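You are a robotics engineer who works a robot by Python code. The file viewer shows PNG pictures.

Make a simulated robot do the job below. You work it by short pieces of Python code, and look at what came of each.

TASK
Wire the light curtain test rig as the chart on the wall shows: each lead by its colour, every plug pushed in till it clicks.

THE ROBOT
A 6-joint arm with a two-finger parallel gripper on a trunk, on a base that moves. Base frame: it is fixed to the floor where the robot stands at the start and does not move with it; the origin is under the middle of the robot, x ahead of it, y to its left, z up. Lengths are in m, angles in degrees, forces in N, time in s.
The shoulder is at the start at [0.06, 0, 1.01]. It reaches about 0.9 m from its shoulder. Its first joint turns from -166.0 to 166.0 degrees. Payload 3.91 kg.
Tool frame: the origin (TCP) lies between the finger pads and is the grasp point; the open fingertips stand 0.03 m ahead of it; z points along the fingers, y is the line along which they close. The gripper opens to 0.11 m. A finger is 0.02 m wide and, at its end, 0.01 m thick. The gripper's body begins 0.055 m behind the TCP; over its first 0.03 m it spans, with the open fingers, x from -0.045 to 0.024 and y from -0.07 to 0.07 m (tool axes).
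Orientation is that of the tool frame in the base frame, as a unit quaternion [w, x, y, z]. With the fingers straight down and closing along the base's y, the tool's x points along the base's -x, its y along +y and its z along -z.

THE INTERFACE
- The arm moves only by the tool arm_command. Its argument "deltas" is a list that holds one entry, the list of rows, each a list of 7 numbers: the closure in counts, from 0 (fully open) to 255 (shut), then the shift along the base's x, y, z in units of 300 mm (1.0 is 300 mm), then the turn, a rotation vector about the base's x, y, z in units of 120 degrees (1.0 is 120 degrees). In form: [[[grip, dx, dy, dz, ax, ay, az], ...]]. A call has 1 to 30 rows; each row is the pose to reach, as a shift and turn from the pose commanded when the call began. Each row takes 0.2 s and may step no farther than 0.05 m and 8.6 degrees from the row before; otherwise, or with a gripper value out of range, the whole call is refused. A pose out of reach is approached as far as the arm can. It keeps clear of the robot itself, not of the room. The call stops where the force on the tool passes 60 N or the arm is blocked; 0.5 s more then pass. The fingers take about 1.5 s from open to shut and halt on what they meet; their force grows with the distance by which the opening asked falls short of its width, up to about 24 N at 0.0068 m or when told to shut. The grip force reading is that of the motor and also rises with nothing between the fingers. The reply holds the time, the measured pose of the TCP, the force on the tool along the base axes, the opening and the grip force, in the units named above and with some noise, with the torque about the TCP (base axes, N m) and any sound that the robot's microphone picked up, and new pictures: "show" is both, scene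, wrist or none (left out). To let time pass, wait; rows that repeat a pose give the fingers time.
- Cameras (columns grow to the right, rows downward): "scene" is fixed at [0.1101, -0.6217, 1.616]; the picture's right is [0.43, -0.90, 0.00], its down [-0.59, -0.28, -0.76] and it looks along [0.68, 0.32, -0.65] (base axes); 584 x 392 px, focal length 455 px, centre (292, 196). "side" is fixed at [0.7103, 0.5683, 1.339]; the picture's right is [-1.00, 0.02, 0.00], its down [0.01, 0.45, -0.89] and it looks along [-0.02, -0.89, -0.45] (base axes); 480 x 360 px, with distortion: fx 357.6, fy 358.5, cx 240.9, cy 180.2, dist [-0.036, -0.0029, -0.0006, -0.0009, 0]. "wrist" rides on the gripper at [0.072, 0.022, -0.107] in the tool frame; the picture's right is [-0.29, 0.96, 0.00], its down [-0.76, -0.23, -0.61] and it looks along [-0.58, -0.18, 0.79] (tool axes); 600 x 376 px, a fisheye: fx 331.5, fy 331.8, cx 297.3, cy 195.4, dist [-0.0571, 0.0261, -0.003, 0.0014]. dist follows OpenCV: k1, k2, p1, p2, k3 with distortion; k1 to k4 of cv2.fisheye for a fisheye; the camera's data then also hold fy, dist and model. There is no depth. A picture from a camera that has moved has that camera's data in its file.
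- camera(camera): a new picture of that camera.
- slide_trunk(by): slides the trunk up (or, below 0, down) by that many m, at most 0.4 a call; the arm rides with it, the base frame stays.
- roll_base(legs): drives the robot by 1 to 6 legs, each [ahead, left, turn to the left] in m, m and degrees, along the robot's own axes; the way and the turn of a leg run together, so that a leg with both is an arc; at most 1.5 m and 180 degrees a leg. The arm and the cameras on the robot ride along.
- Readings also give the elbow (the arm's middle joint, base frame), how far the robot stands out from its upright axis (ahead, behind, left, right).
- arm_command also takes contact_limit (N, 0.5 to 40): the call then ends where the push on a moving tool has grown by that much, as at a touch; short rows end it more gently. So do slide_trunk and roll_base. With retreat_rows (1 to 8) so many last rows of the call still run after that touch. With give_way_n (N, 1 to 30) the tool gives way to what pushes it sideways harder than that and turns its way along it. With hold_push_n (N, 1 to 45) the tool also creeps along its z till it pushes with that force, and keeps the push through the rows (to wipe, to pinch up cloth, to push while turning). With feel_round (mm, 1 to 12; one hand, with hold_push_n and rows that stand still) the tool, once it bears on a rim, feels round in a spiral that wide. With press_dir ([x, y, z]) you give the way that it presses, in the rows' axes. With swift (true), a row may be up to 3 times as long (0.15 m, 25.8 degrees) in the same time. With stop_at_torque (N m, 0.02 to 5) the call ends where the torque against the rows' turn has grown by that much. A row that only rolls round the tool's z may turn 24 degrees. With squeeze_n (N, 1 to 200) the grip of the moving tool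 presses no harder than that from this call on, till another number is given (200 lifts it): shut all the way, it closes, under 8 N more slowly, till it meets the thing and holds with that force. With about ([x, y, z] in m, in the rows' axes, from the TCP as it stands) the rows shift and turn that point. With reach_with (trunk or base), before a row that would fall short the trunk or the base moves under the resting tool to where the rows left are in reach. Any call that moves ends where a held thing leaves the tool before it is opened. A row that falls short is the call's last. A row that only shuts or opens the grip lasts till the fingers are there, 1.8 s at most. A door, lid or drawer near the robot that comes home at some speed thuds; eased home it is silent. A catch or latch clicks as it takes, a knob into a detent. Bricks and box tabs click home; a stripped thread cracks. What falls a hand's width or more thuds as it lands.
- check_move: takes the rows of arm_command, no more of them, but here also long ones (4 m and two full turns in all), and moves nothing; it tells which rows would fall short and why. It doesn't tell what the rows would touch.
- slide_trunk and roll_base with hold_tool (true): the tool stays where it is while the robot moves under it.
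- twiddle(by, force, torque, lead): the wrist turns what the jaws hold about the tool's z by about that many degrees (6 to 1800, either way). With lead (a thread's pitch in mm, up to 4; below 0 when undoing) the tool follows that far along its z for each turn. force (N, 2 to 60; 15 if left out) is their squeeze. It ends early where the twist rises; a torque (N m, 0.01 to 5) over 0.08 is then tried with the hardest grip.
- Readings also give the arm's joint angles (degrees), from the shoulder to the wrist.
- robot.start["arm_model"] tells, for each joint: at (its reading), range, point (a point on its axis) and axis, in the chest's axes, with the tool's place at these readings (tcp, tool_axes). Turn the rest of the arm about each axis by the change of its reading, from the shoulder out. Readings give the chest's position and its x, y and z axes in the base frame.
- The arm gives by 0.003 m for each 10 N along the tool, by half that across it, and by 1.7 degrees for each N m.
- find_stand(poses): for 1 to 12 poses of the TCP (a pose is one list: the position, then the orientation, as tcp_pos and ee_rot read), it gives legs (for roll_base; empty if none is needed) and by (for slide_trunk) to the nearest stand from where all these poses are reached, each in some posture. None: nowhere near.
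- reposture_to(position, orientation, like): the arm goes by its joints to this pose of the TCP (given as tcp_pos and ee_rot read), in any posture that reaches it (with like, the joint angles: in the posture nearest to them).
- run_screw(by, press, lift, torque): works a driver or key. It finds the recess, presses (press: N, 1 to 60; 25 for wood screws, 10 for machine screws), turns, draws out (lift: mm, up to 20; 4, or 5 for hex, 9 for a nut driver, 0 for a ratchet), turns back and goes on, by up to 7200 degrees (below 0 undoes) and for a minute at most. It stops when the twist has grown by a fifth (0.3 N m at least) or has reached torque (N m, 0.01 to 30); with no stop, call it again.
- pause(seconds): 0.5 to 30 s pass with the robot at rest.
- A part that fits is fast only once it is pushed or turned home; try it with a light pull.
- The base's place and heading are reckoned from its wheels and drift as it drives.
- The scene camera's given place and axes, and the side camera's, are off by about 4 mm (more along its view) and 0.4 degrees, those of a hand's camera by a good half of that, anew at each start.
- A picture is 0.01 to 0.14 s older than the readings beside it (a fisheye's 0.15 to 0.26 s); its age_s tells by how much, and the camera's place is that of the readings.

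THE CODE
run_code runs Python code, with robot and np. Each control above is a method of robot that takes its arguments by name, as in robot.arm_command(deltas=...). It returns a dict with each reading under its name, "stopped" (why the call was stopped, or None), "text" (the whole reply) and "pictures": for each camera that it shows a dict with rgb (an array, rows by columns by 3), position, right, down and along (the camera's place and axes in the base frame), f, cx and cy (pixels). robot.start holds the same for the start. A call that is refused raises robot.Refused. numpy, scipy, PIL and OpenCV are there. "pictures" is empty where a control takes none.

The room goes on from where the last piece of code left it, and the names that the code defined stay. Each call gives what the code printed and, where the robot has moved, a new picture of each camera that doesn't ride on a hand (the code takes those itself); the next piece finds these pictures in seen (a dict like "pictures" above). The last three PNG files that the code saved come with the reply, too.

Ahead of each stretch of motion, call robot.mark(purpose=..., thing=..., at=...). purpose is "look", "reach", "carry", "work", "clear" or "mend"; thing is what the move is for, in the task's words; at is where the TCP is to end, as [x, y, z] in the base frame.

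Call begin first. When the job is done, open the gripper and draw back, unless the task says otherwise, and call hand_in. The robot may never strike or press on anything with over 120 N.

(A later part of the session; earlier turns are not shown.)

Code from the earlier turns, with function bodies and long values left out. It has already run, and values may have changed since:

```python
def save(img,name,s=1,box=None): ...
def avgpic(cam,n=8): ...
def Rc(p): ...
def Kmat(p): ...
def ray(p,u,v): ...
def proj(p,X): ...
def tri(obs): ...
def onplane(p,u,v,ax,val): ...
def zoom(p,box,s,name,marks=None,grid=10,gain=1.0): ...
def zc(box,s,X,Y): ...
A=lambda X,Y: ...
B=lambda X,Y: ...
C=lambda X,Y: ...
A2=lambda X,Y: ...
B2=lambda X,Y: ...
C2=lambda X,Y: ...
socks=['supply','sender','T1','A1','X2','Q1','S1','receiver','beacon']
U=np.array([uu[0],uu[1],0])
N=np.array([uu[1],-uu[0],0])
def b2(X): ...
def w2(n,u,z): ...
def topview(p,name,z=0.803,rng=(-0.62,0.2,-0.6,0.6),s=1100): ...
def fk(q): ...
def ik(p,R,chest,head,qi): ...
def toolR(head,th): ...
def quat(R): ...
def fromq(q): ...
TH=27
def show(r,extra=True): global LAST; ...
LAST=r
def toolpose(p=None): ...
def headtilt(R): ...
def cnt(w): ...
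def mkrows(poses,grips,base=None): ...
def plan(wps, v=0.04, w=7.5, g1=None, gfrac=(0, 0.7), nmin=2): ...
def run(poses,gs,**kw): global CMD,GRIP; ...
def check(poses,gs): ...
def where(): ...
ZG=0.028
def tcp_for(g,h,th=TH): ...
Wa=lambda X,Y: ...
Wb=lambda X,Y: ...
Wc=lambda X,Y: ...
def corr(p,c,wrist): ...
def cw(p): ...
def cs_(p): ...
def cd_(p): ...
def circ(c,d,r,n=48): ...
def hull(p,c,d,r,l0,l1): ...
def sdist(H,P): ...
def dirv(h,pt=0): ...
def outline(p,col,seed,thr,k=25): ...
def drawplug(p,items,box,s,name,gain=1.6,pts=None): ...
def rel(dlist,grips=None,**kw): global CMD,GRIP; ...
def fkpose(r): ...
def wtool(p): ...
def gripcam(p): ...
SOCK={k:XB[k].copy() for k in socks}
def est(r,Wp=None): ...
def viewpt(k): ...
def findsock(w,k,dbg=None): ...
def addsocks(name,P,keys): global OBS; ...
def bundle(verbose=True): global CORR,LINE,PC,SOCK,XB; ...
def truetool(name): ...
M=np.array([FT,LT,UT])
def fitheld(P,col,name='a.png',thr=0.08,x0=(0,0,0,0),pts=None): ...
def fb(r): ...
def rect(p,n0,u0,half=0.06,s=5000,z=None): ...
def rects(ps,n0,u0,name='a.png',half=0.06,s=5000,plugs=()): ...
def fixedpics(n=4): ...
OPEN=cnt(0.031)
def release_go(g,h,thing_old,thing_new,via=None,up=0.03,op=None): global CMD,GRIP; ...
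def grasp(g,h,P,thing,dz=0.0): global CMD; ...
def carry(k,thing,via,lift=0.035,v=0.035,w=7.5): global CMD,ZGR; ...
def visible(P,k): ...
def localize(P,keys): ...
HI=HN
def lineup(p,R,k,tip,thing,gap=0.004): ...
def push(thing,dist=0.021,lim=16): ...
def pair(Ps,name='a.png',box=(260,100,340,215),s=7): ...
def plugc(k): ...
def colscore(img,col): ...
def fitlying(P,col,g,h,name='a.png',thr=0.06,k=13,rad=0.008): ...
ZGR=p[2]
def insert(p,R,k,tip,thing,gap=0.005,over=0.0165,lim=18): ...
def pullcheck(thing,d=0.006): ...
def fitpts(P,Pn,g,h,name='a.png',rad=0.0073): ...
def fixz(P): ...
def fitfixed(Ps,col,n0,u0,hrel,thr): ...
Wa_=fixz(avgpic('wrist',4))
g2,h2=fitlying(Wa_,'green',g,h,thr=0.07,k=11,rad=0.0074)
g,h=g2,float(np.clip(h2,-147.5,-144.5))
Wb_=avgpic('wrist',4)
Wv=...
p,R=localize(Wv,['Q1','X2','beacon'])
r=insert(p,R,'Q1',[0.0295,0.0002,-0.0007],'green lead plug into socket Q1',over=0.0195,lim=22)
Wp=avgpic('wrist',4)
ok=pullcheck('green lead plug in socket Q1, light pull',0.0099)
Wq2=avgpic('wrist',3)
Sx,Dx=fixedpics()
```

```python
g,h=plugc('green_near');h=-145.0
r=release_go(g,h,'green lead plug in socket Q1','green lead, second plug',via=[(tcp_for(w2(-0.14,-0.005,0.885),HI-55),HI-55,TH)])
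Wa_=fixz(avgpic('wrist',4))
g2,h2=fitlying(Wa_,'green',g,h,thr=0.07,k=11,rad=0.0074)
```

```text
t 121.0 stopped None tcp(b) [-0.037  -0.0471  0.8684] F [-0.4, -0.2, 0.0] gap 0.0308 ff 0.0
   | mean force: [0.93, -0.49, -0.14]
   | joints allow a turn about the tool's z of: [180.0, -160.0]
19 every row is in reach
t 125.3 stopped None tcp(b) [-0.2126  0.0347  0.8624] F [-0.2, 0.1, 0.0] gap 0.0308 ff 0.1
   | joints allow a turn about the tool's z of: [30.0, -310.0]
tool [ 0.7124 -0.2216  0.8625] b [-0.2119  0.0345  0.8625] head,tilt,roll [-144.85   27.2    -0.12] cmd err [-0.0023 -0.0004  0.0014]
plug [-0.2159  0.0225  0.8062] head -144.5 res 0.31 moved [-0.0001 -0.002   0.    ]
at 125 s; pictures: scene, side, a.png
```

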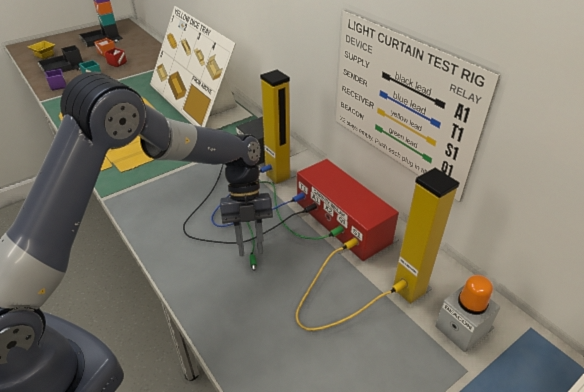

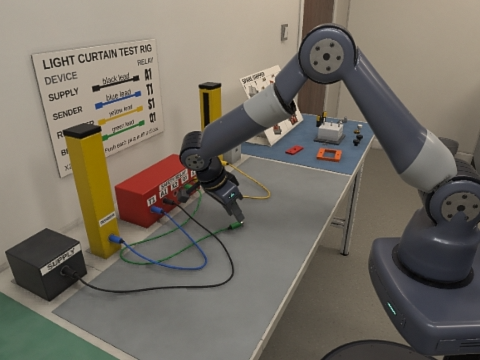

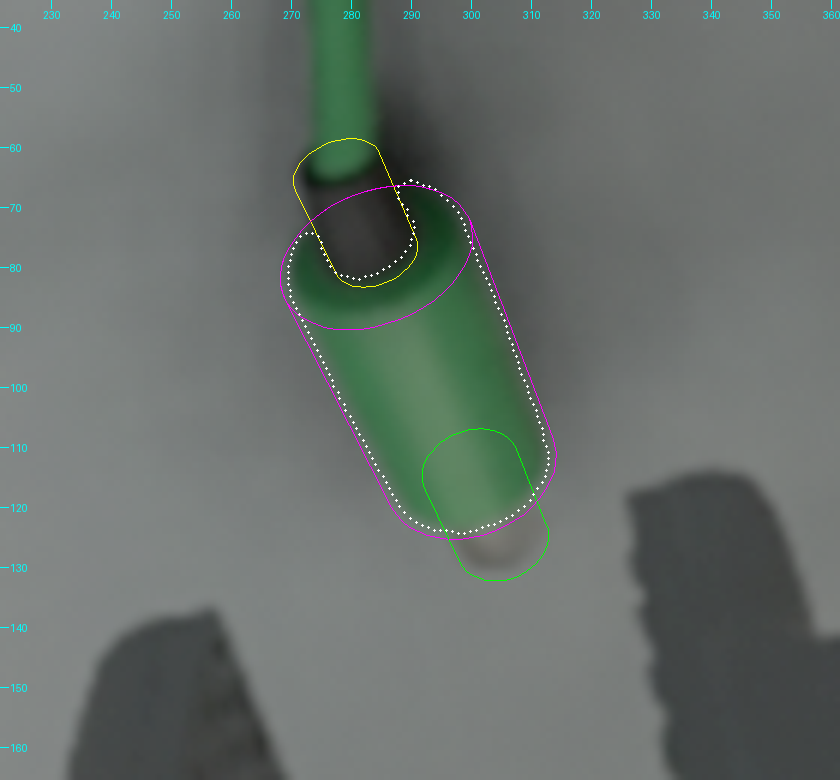

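```python
g,h=g2,h2
r=grasp(g,h,Wa_,'green lead, second plug',dz=0.0)
Wb_=avgpic('wrist',4)
if 0.0125<r['finger_gap']<0.015:
    r=carry('beacon','green lead plug to the BEACON socket',[(-0.243,-0.04,0.853,-133),(-0.29,-0.2,0.915,-100),(-0.255,-0.355,0.925,-62),(-0.135,-0.366,0.875,-33)],lift=0.018,v=0.032)
    Wv=avgpic('wrist',4);w=cw(Wv);print(ZGR)
    zoom(Wv,(0,0,600,376),2,'b.png',gain=1.4,grid=50,marks=proj(w,[SOCK[k] for k in socks]))
    pair([Wb_,Wv])
    Sx,Dx=fixedpics(2);topview(Dx,'c.png')
```

```text
t 127.3 stopped None tcp(b) [-0.2104  0.0338  0.8314] F [0.9, -0.6, 2.1] gap 0.0137 ff 24.6
   | mean force: [0.79, -0.8, 1.17]
   | joints allow a turn about the tool's z of: [30.0, -310.0]
tool [ 0.7144 -0.2216  0.8306] b [-0.2101  0.0355  0.8306] head,tilt,roll [-144.34   27.33   -0.18] cmd err [ 0.0008  0.0013 -0.0005]
24 every row is in reach
t 132.5 stopped None tcp(b) [-0.0769 -0.3623  0.8705] F [-0.3, 0.0, -0.7] gap 0.014 ff 24.3
   | joints allow a turn about the tool's z of: [210.0, -120.0]
tool [ 0.6448 -0.6356  0.8705] b [-0.0747 -0.3619  0.8705] head,tilt,roll [-28.53  26.87  -0.09] cmd err [ 0.001   0.0005 -0.0004]
0.8310129192265345
at 133 s; pictures: scene, side, b.png, a.png, c.png
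```

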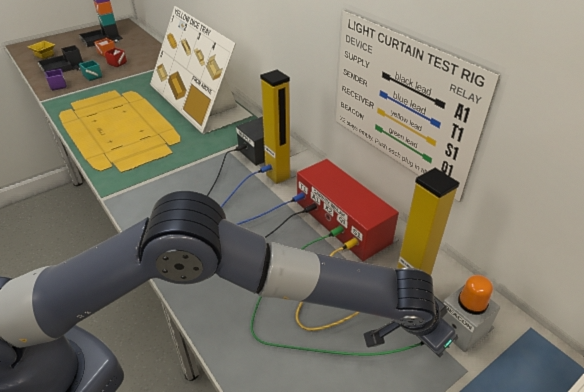

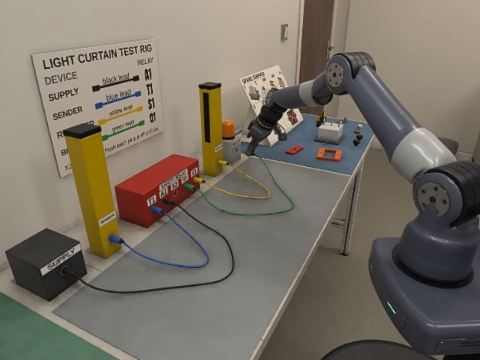

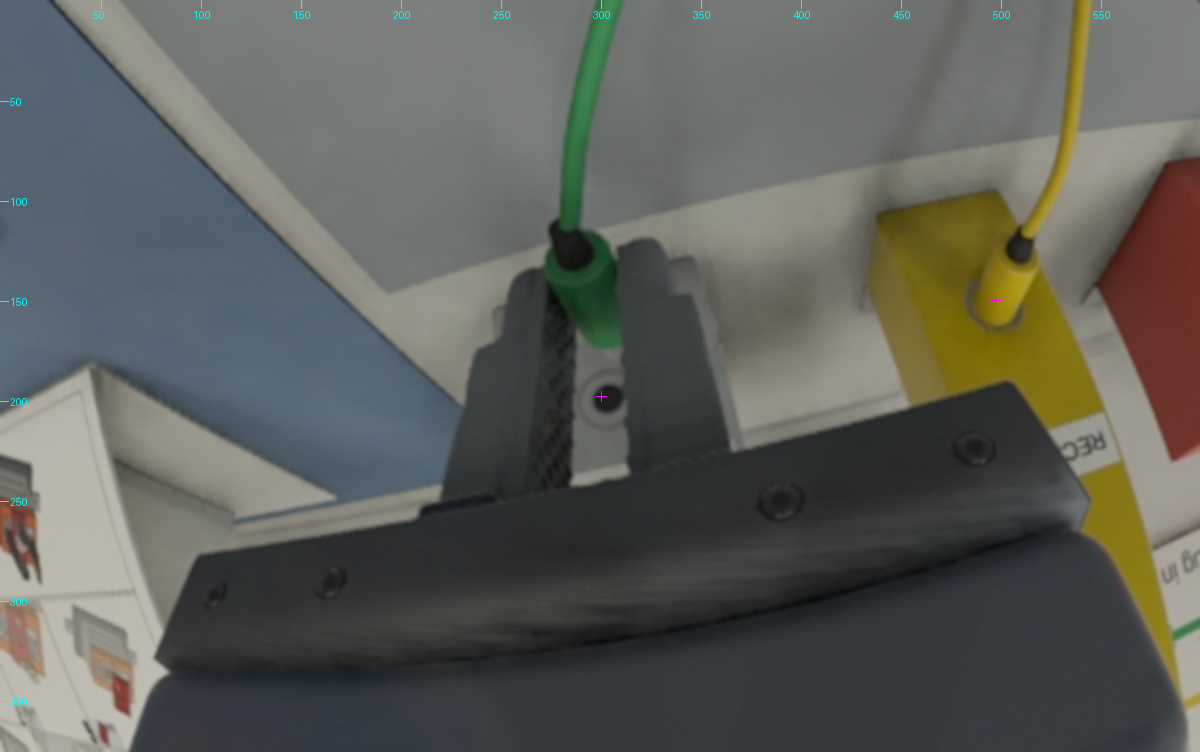

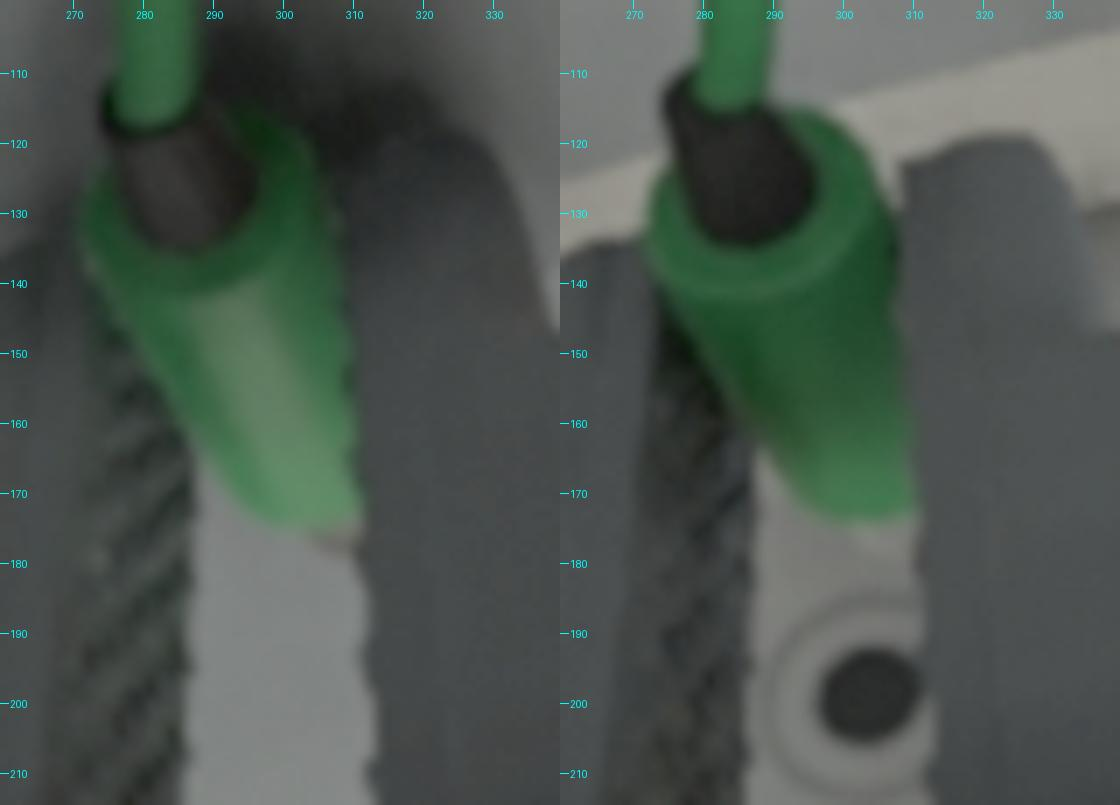

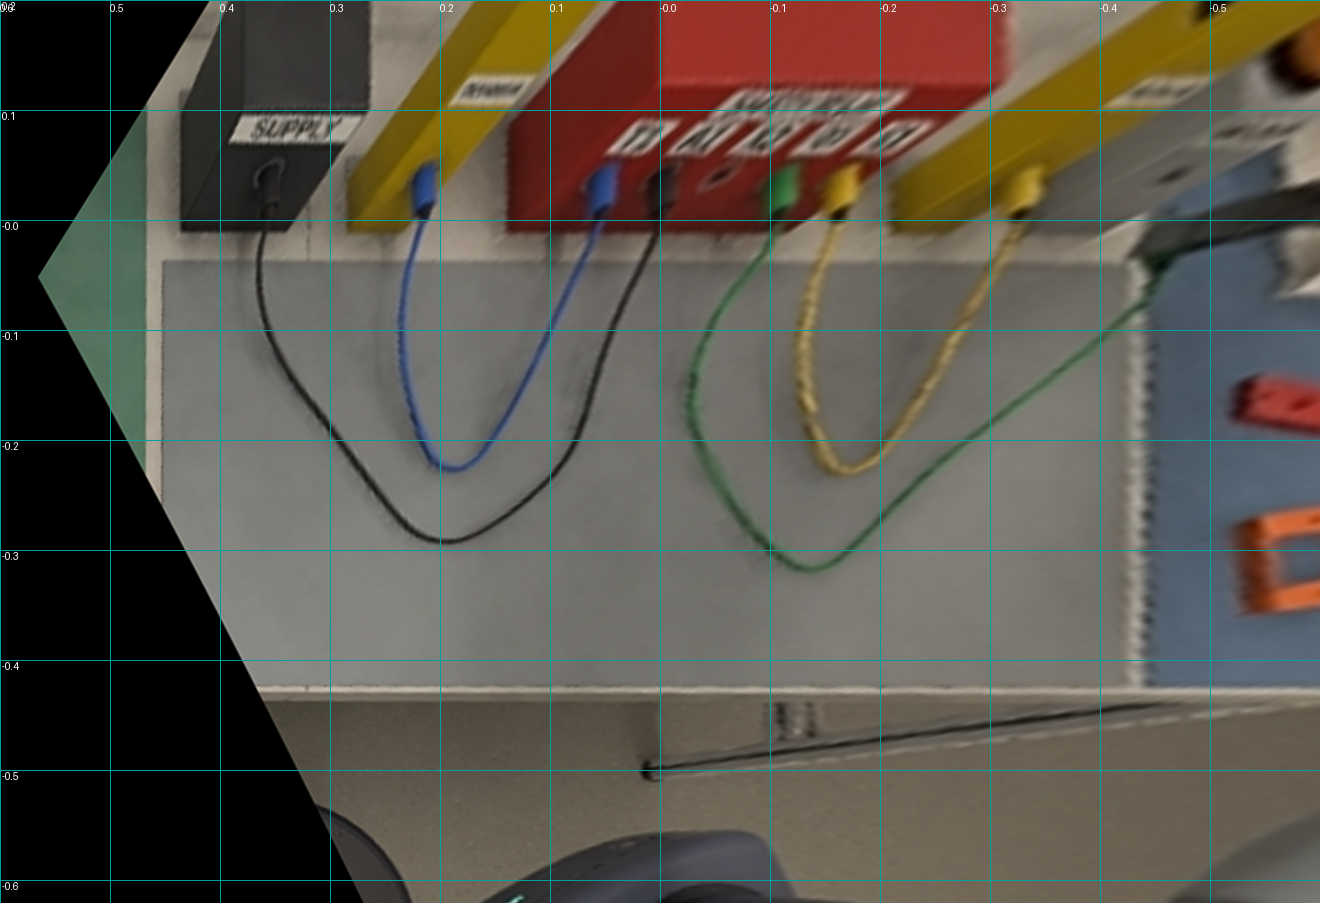

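```python
Wv2=dict(Wv);Wv2['position']=Wv['position']+0.55*(np.array(LAST['tcp_pos'])-toolpose(Wv)[0])
p,R=localize(Wv2,['beacon'])
sg=M@(R.T@(SOCK['beacon']-p)-[0,0,ZG])
print(robot.check_move(deltas=[[[255.]+list(map(float,(0.05*N-0.012*U)/0.3))+[0,0,0]]])['text'])
r=insert(p,R,'beacon',[0.0265,0.0001,-0.0008],'green lead plug into the BEACON socket',over=0.0195,lim=22)
Wp=avgpic('wrist',4);pair([Wv,Wp])
```

```text
loc corr [-0.001  -0.0003  0.    ] [-0.0205  0.0698 -0.0003] res [-0.1 -0. ]
every row is in reach
socket in grip frame [ 0.0561 -0.0113 -0.001 ] [-28.59  26.83  -0.11]
move [ 0.0245 -0.0116 -0.0003]
t 135.4 stopped None tcp(b) [-0.0335 -0.3757  0.8708] F [-13.3, 13.6, 1.4] gap 0.014 ff 24.2
   | joints allow a turn about the tool's z of: [210.0, -130.0]
   | heard: snap
tool [ 0.6753 -0.666   0.8699] b [-0.0334 -0.3742  0.8699] head,tilt,roll [-27.93  26.09   0.37] cmd err [-0.0061  0.0035 -0.0007]
force n,u,z [-18.1638   5.6505   1.4   ] [0.29, 0.21, 0.13]
at 135 s; pictures: scene, side, c.png, a.png
```

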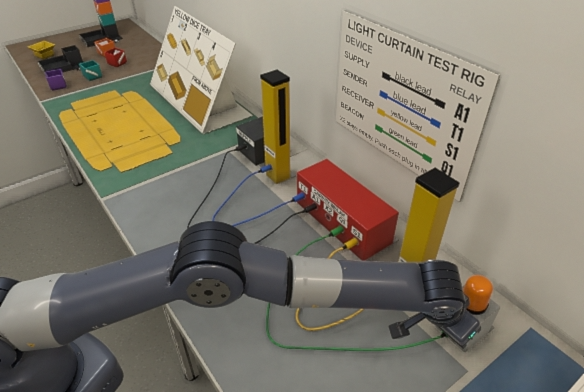

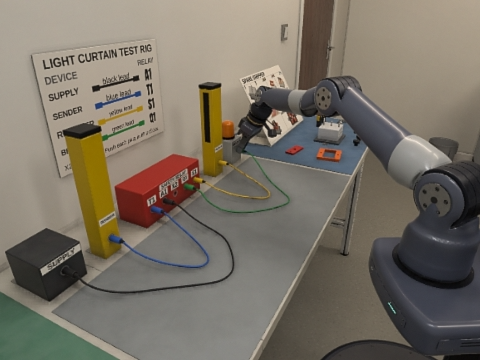

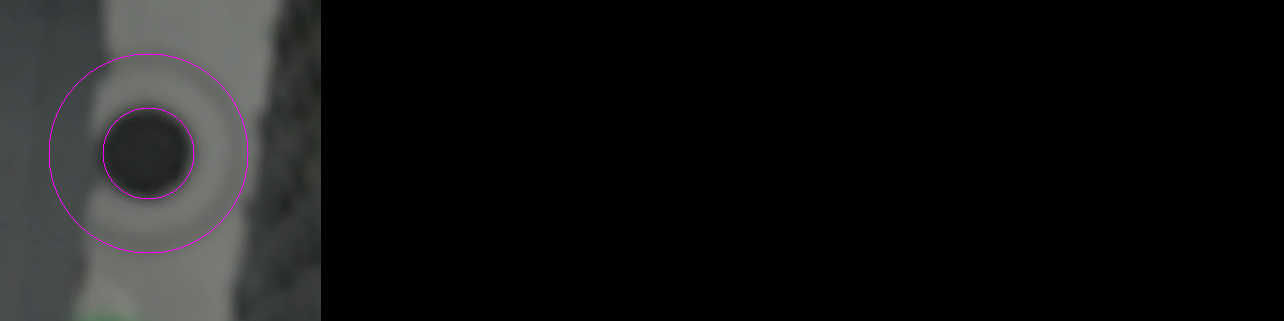

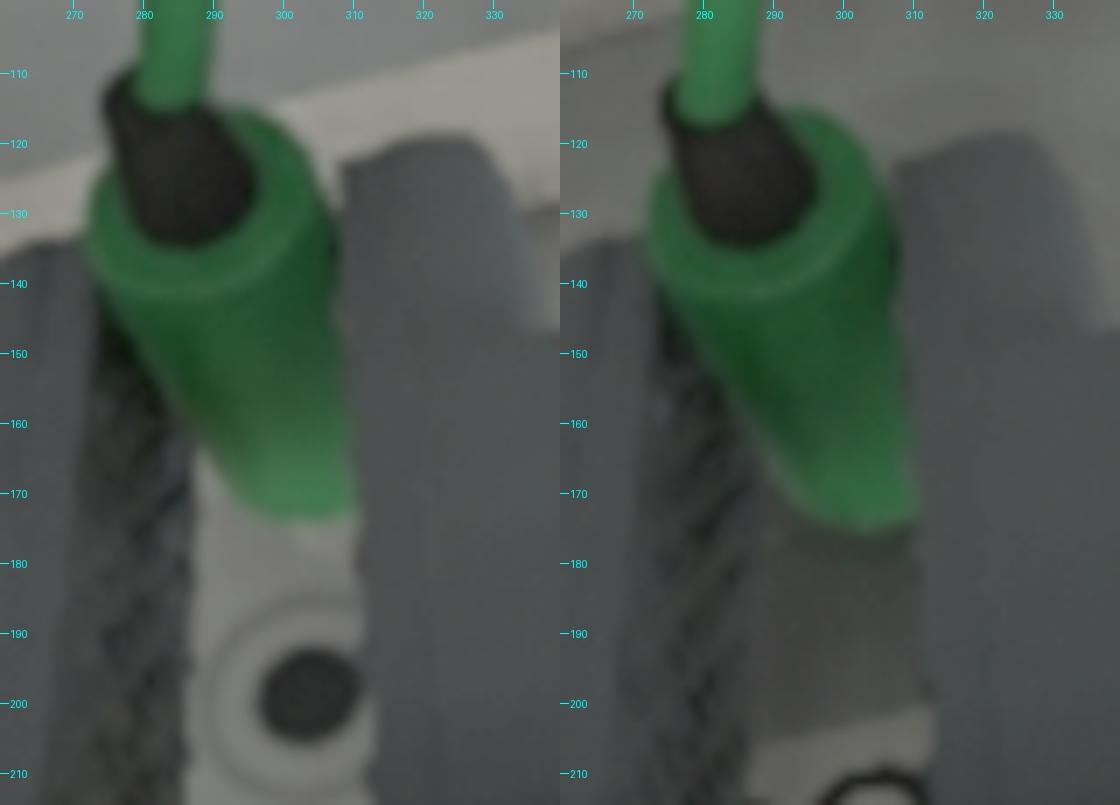

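```python
ok=pullcheck('green lead plug in the BEACON socket, light pull',0.009);print(ok)
if ok:
    p,R=est(LAST);CMD=(p,R);h0,t0,_=headtilt(R)
    end=tcp_for(w2(-0.31,-0.27,1.02),HI)
    robot.mark(purpose='clear',thing='green lead plug in the BEACON socket',at=list(end))
    r=rel([np.zeros(3)],[OPEN])
    poses,gs=plan([(p-0.035*R[:,2]-0.008*N,h0,t0),(end,HI,TH)],v=0.04,g1=0.0,gfrac=(0.35,0.9));check(poses,gs)
    r=run(poses,gs)
    Sx,Dx=fixedpics(6);Wf=avgpic('wrist',4)
    its=[(SOCK[k]-0.015*N,N) for k in socks if k!='X2']
    drawplug(Dx,its,(40,135,260,295),6,'a.png',gain=1.3)
    zoom(Sx,(215,120,495,355),5,'b.png',grid=20)
    zoom(Wf,(0,0,600,376),2.4,'c.png',gain=1.3,grid=0)
```

```text
t 136.3 stopped None tcp(b) [-0.0339 -0.3756  0.8703] F [2.9, 3.3, 0.0] gap 0.014 ff 24.2
   | mean force: [2.2, 1.43, -0.32]
   | joints allow a turn about the tool's z of: [210.0, -130.0]
force n,u,z [ 1.2567  2.3034 -0.32  ]
t 137.0 stopped None tcp(b) [-0.034  -0.3754  0.8695] F [6.5, -0.9, -1.4] gap 0.014 ff 24.1
   | mean force: [5.73, -0.07, -2.04]
   | joints allow a turn about the tool's z of: [210.0, -130.0]
force n,u,z [ 5.0756  2.6601 -2.04  ]
tool came back -0.0
True
t 138.7 stopped None tcp(b) [-0.034  -0.3737  0.8698] F [-0.2, -0.2, -0.3] gap 0.0307 ff 0.0
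   | mean force: [0.14, 0.1, -0.03]
   | joints allow a turn about the tool's z of: [210.0, -130.0]
12 every row is in reach
t 141.7 stopped None tcp(b) [-0.3276 -0.2695  1.0462] F [-0.1, 0.4, -1.0] gap 0.11 ff 0.0
   | joints allow a turn about the tool's z of: [230.0, -110.0]
at 142 s; pictures: scene, side, a.png, b.png, c.png
```

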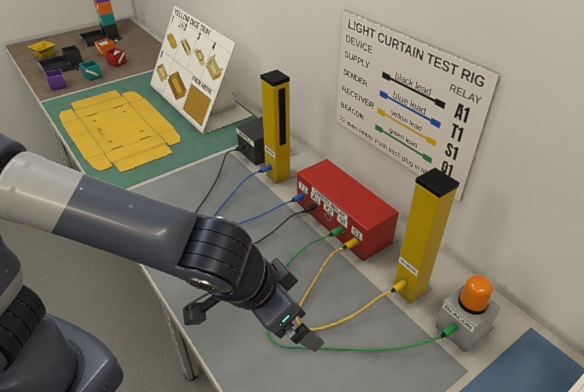

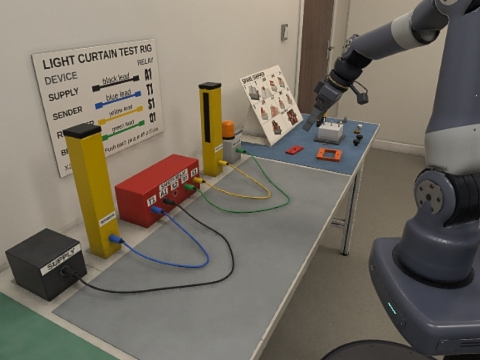

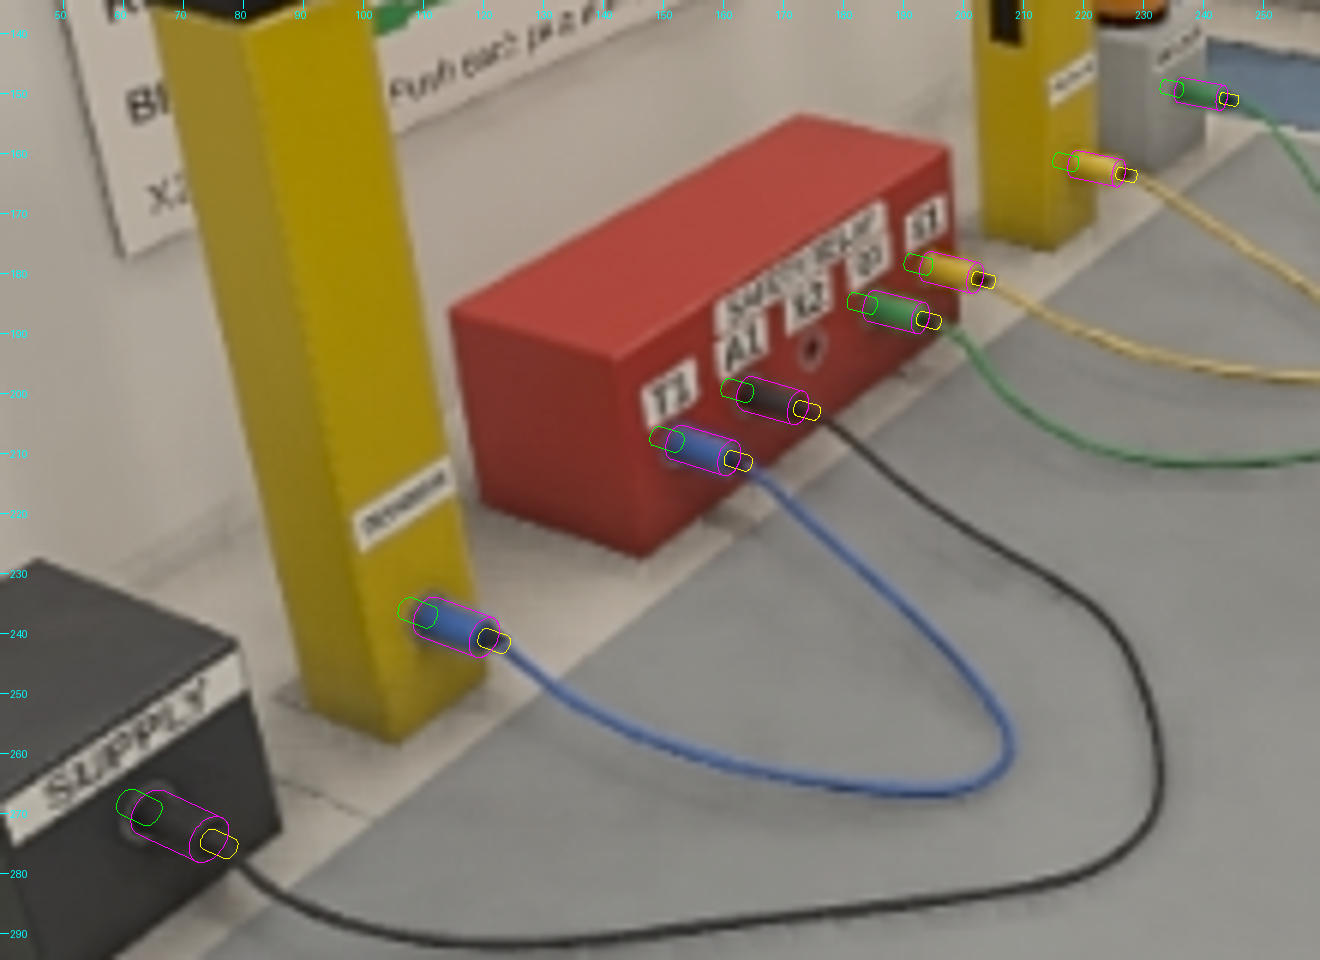

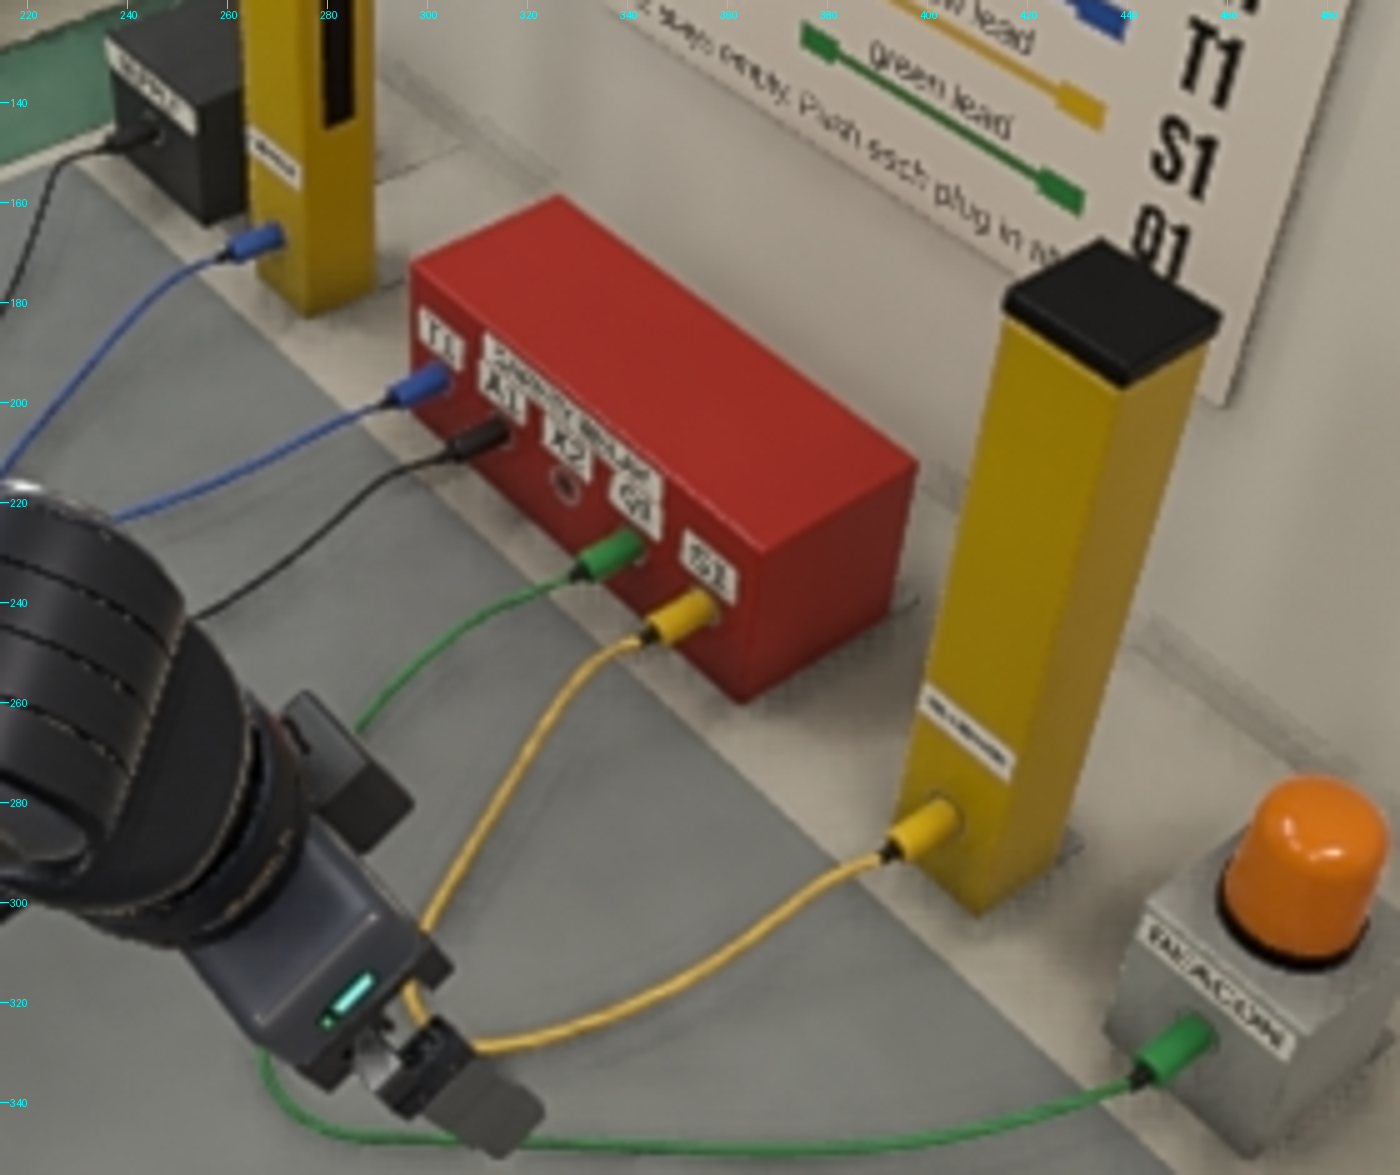

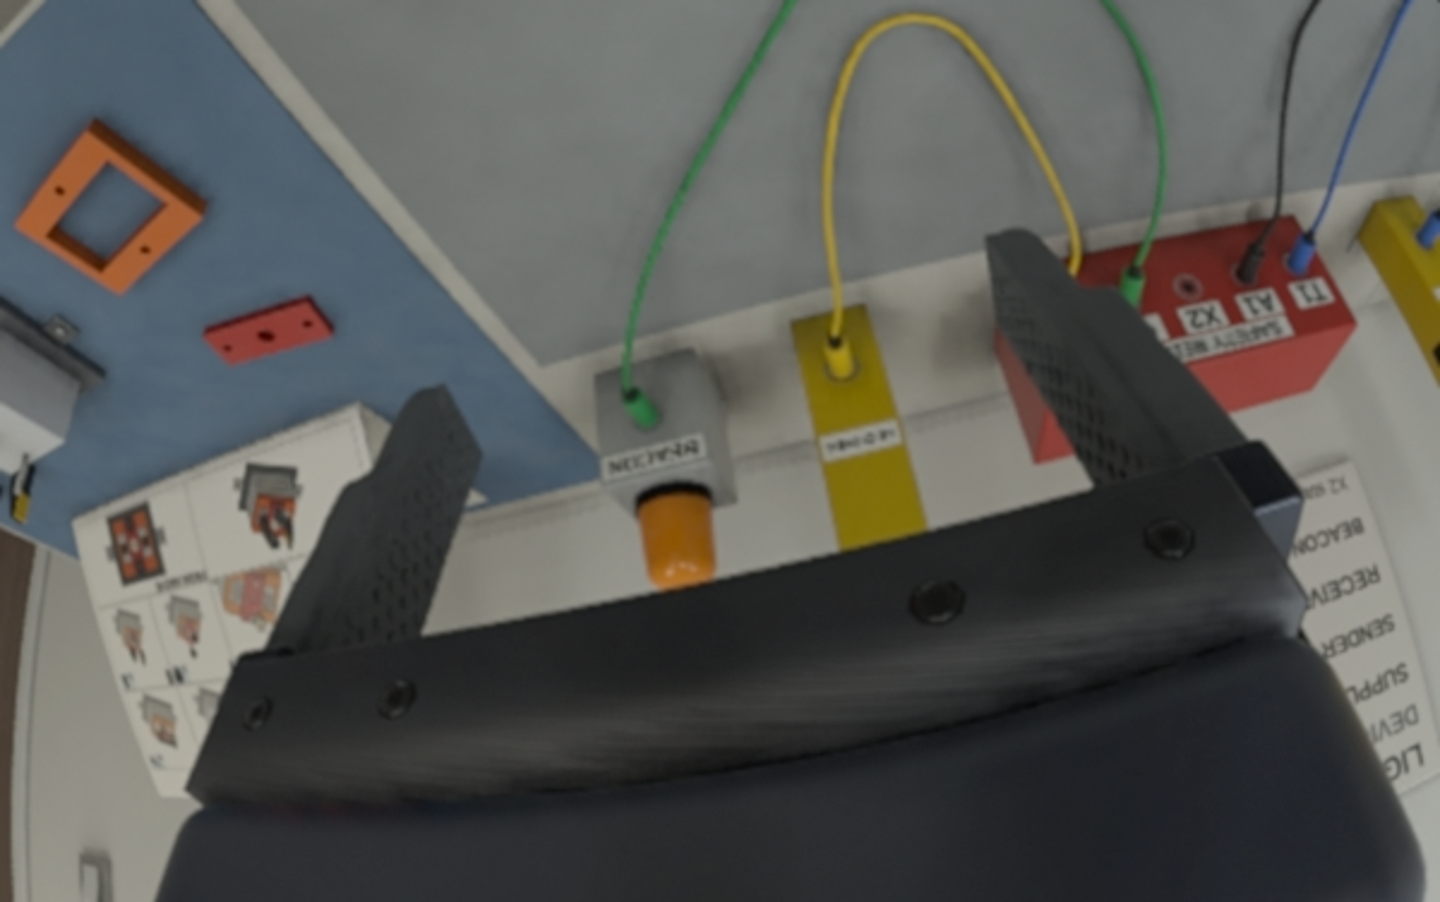

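Request:
hand_in()

```text
Handed in.
```

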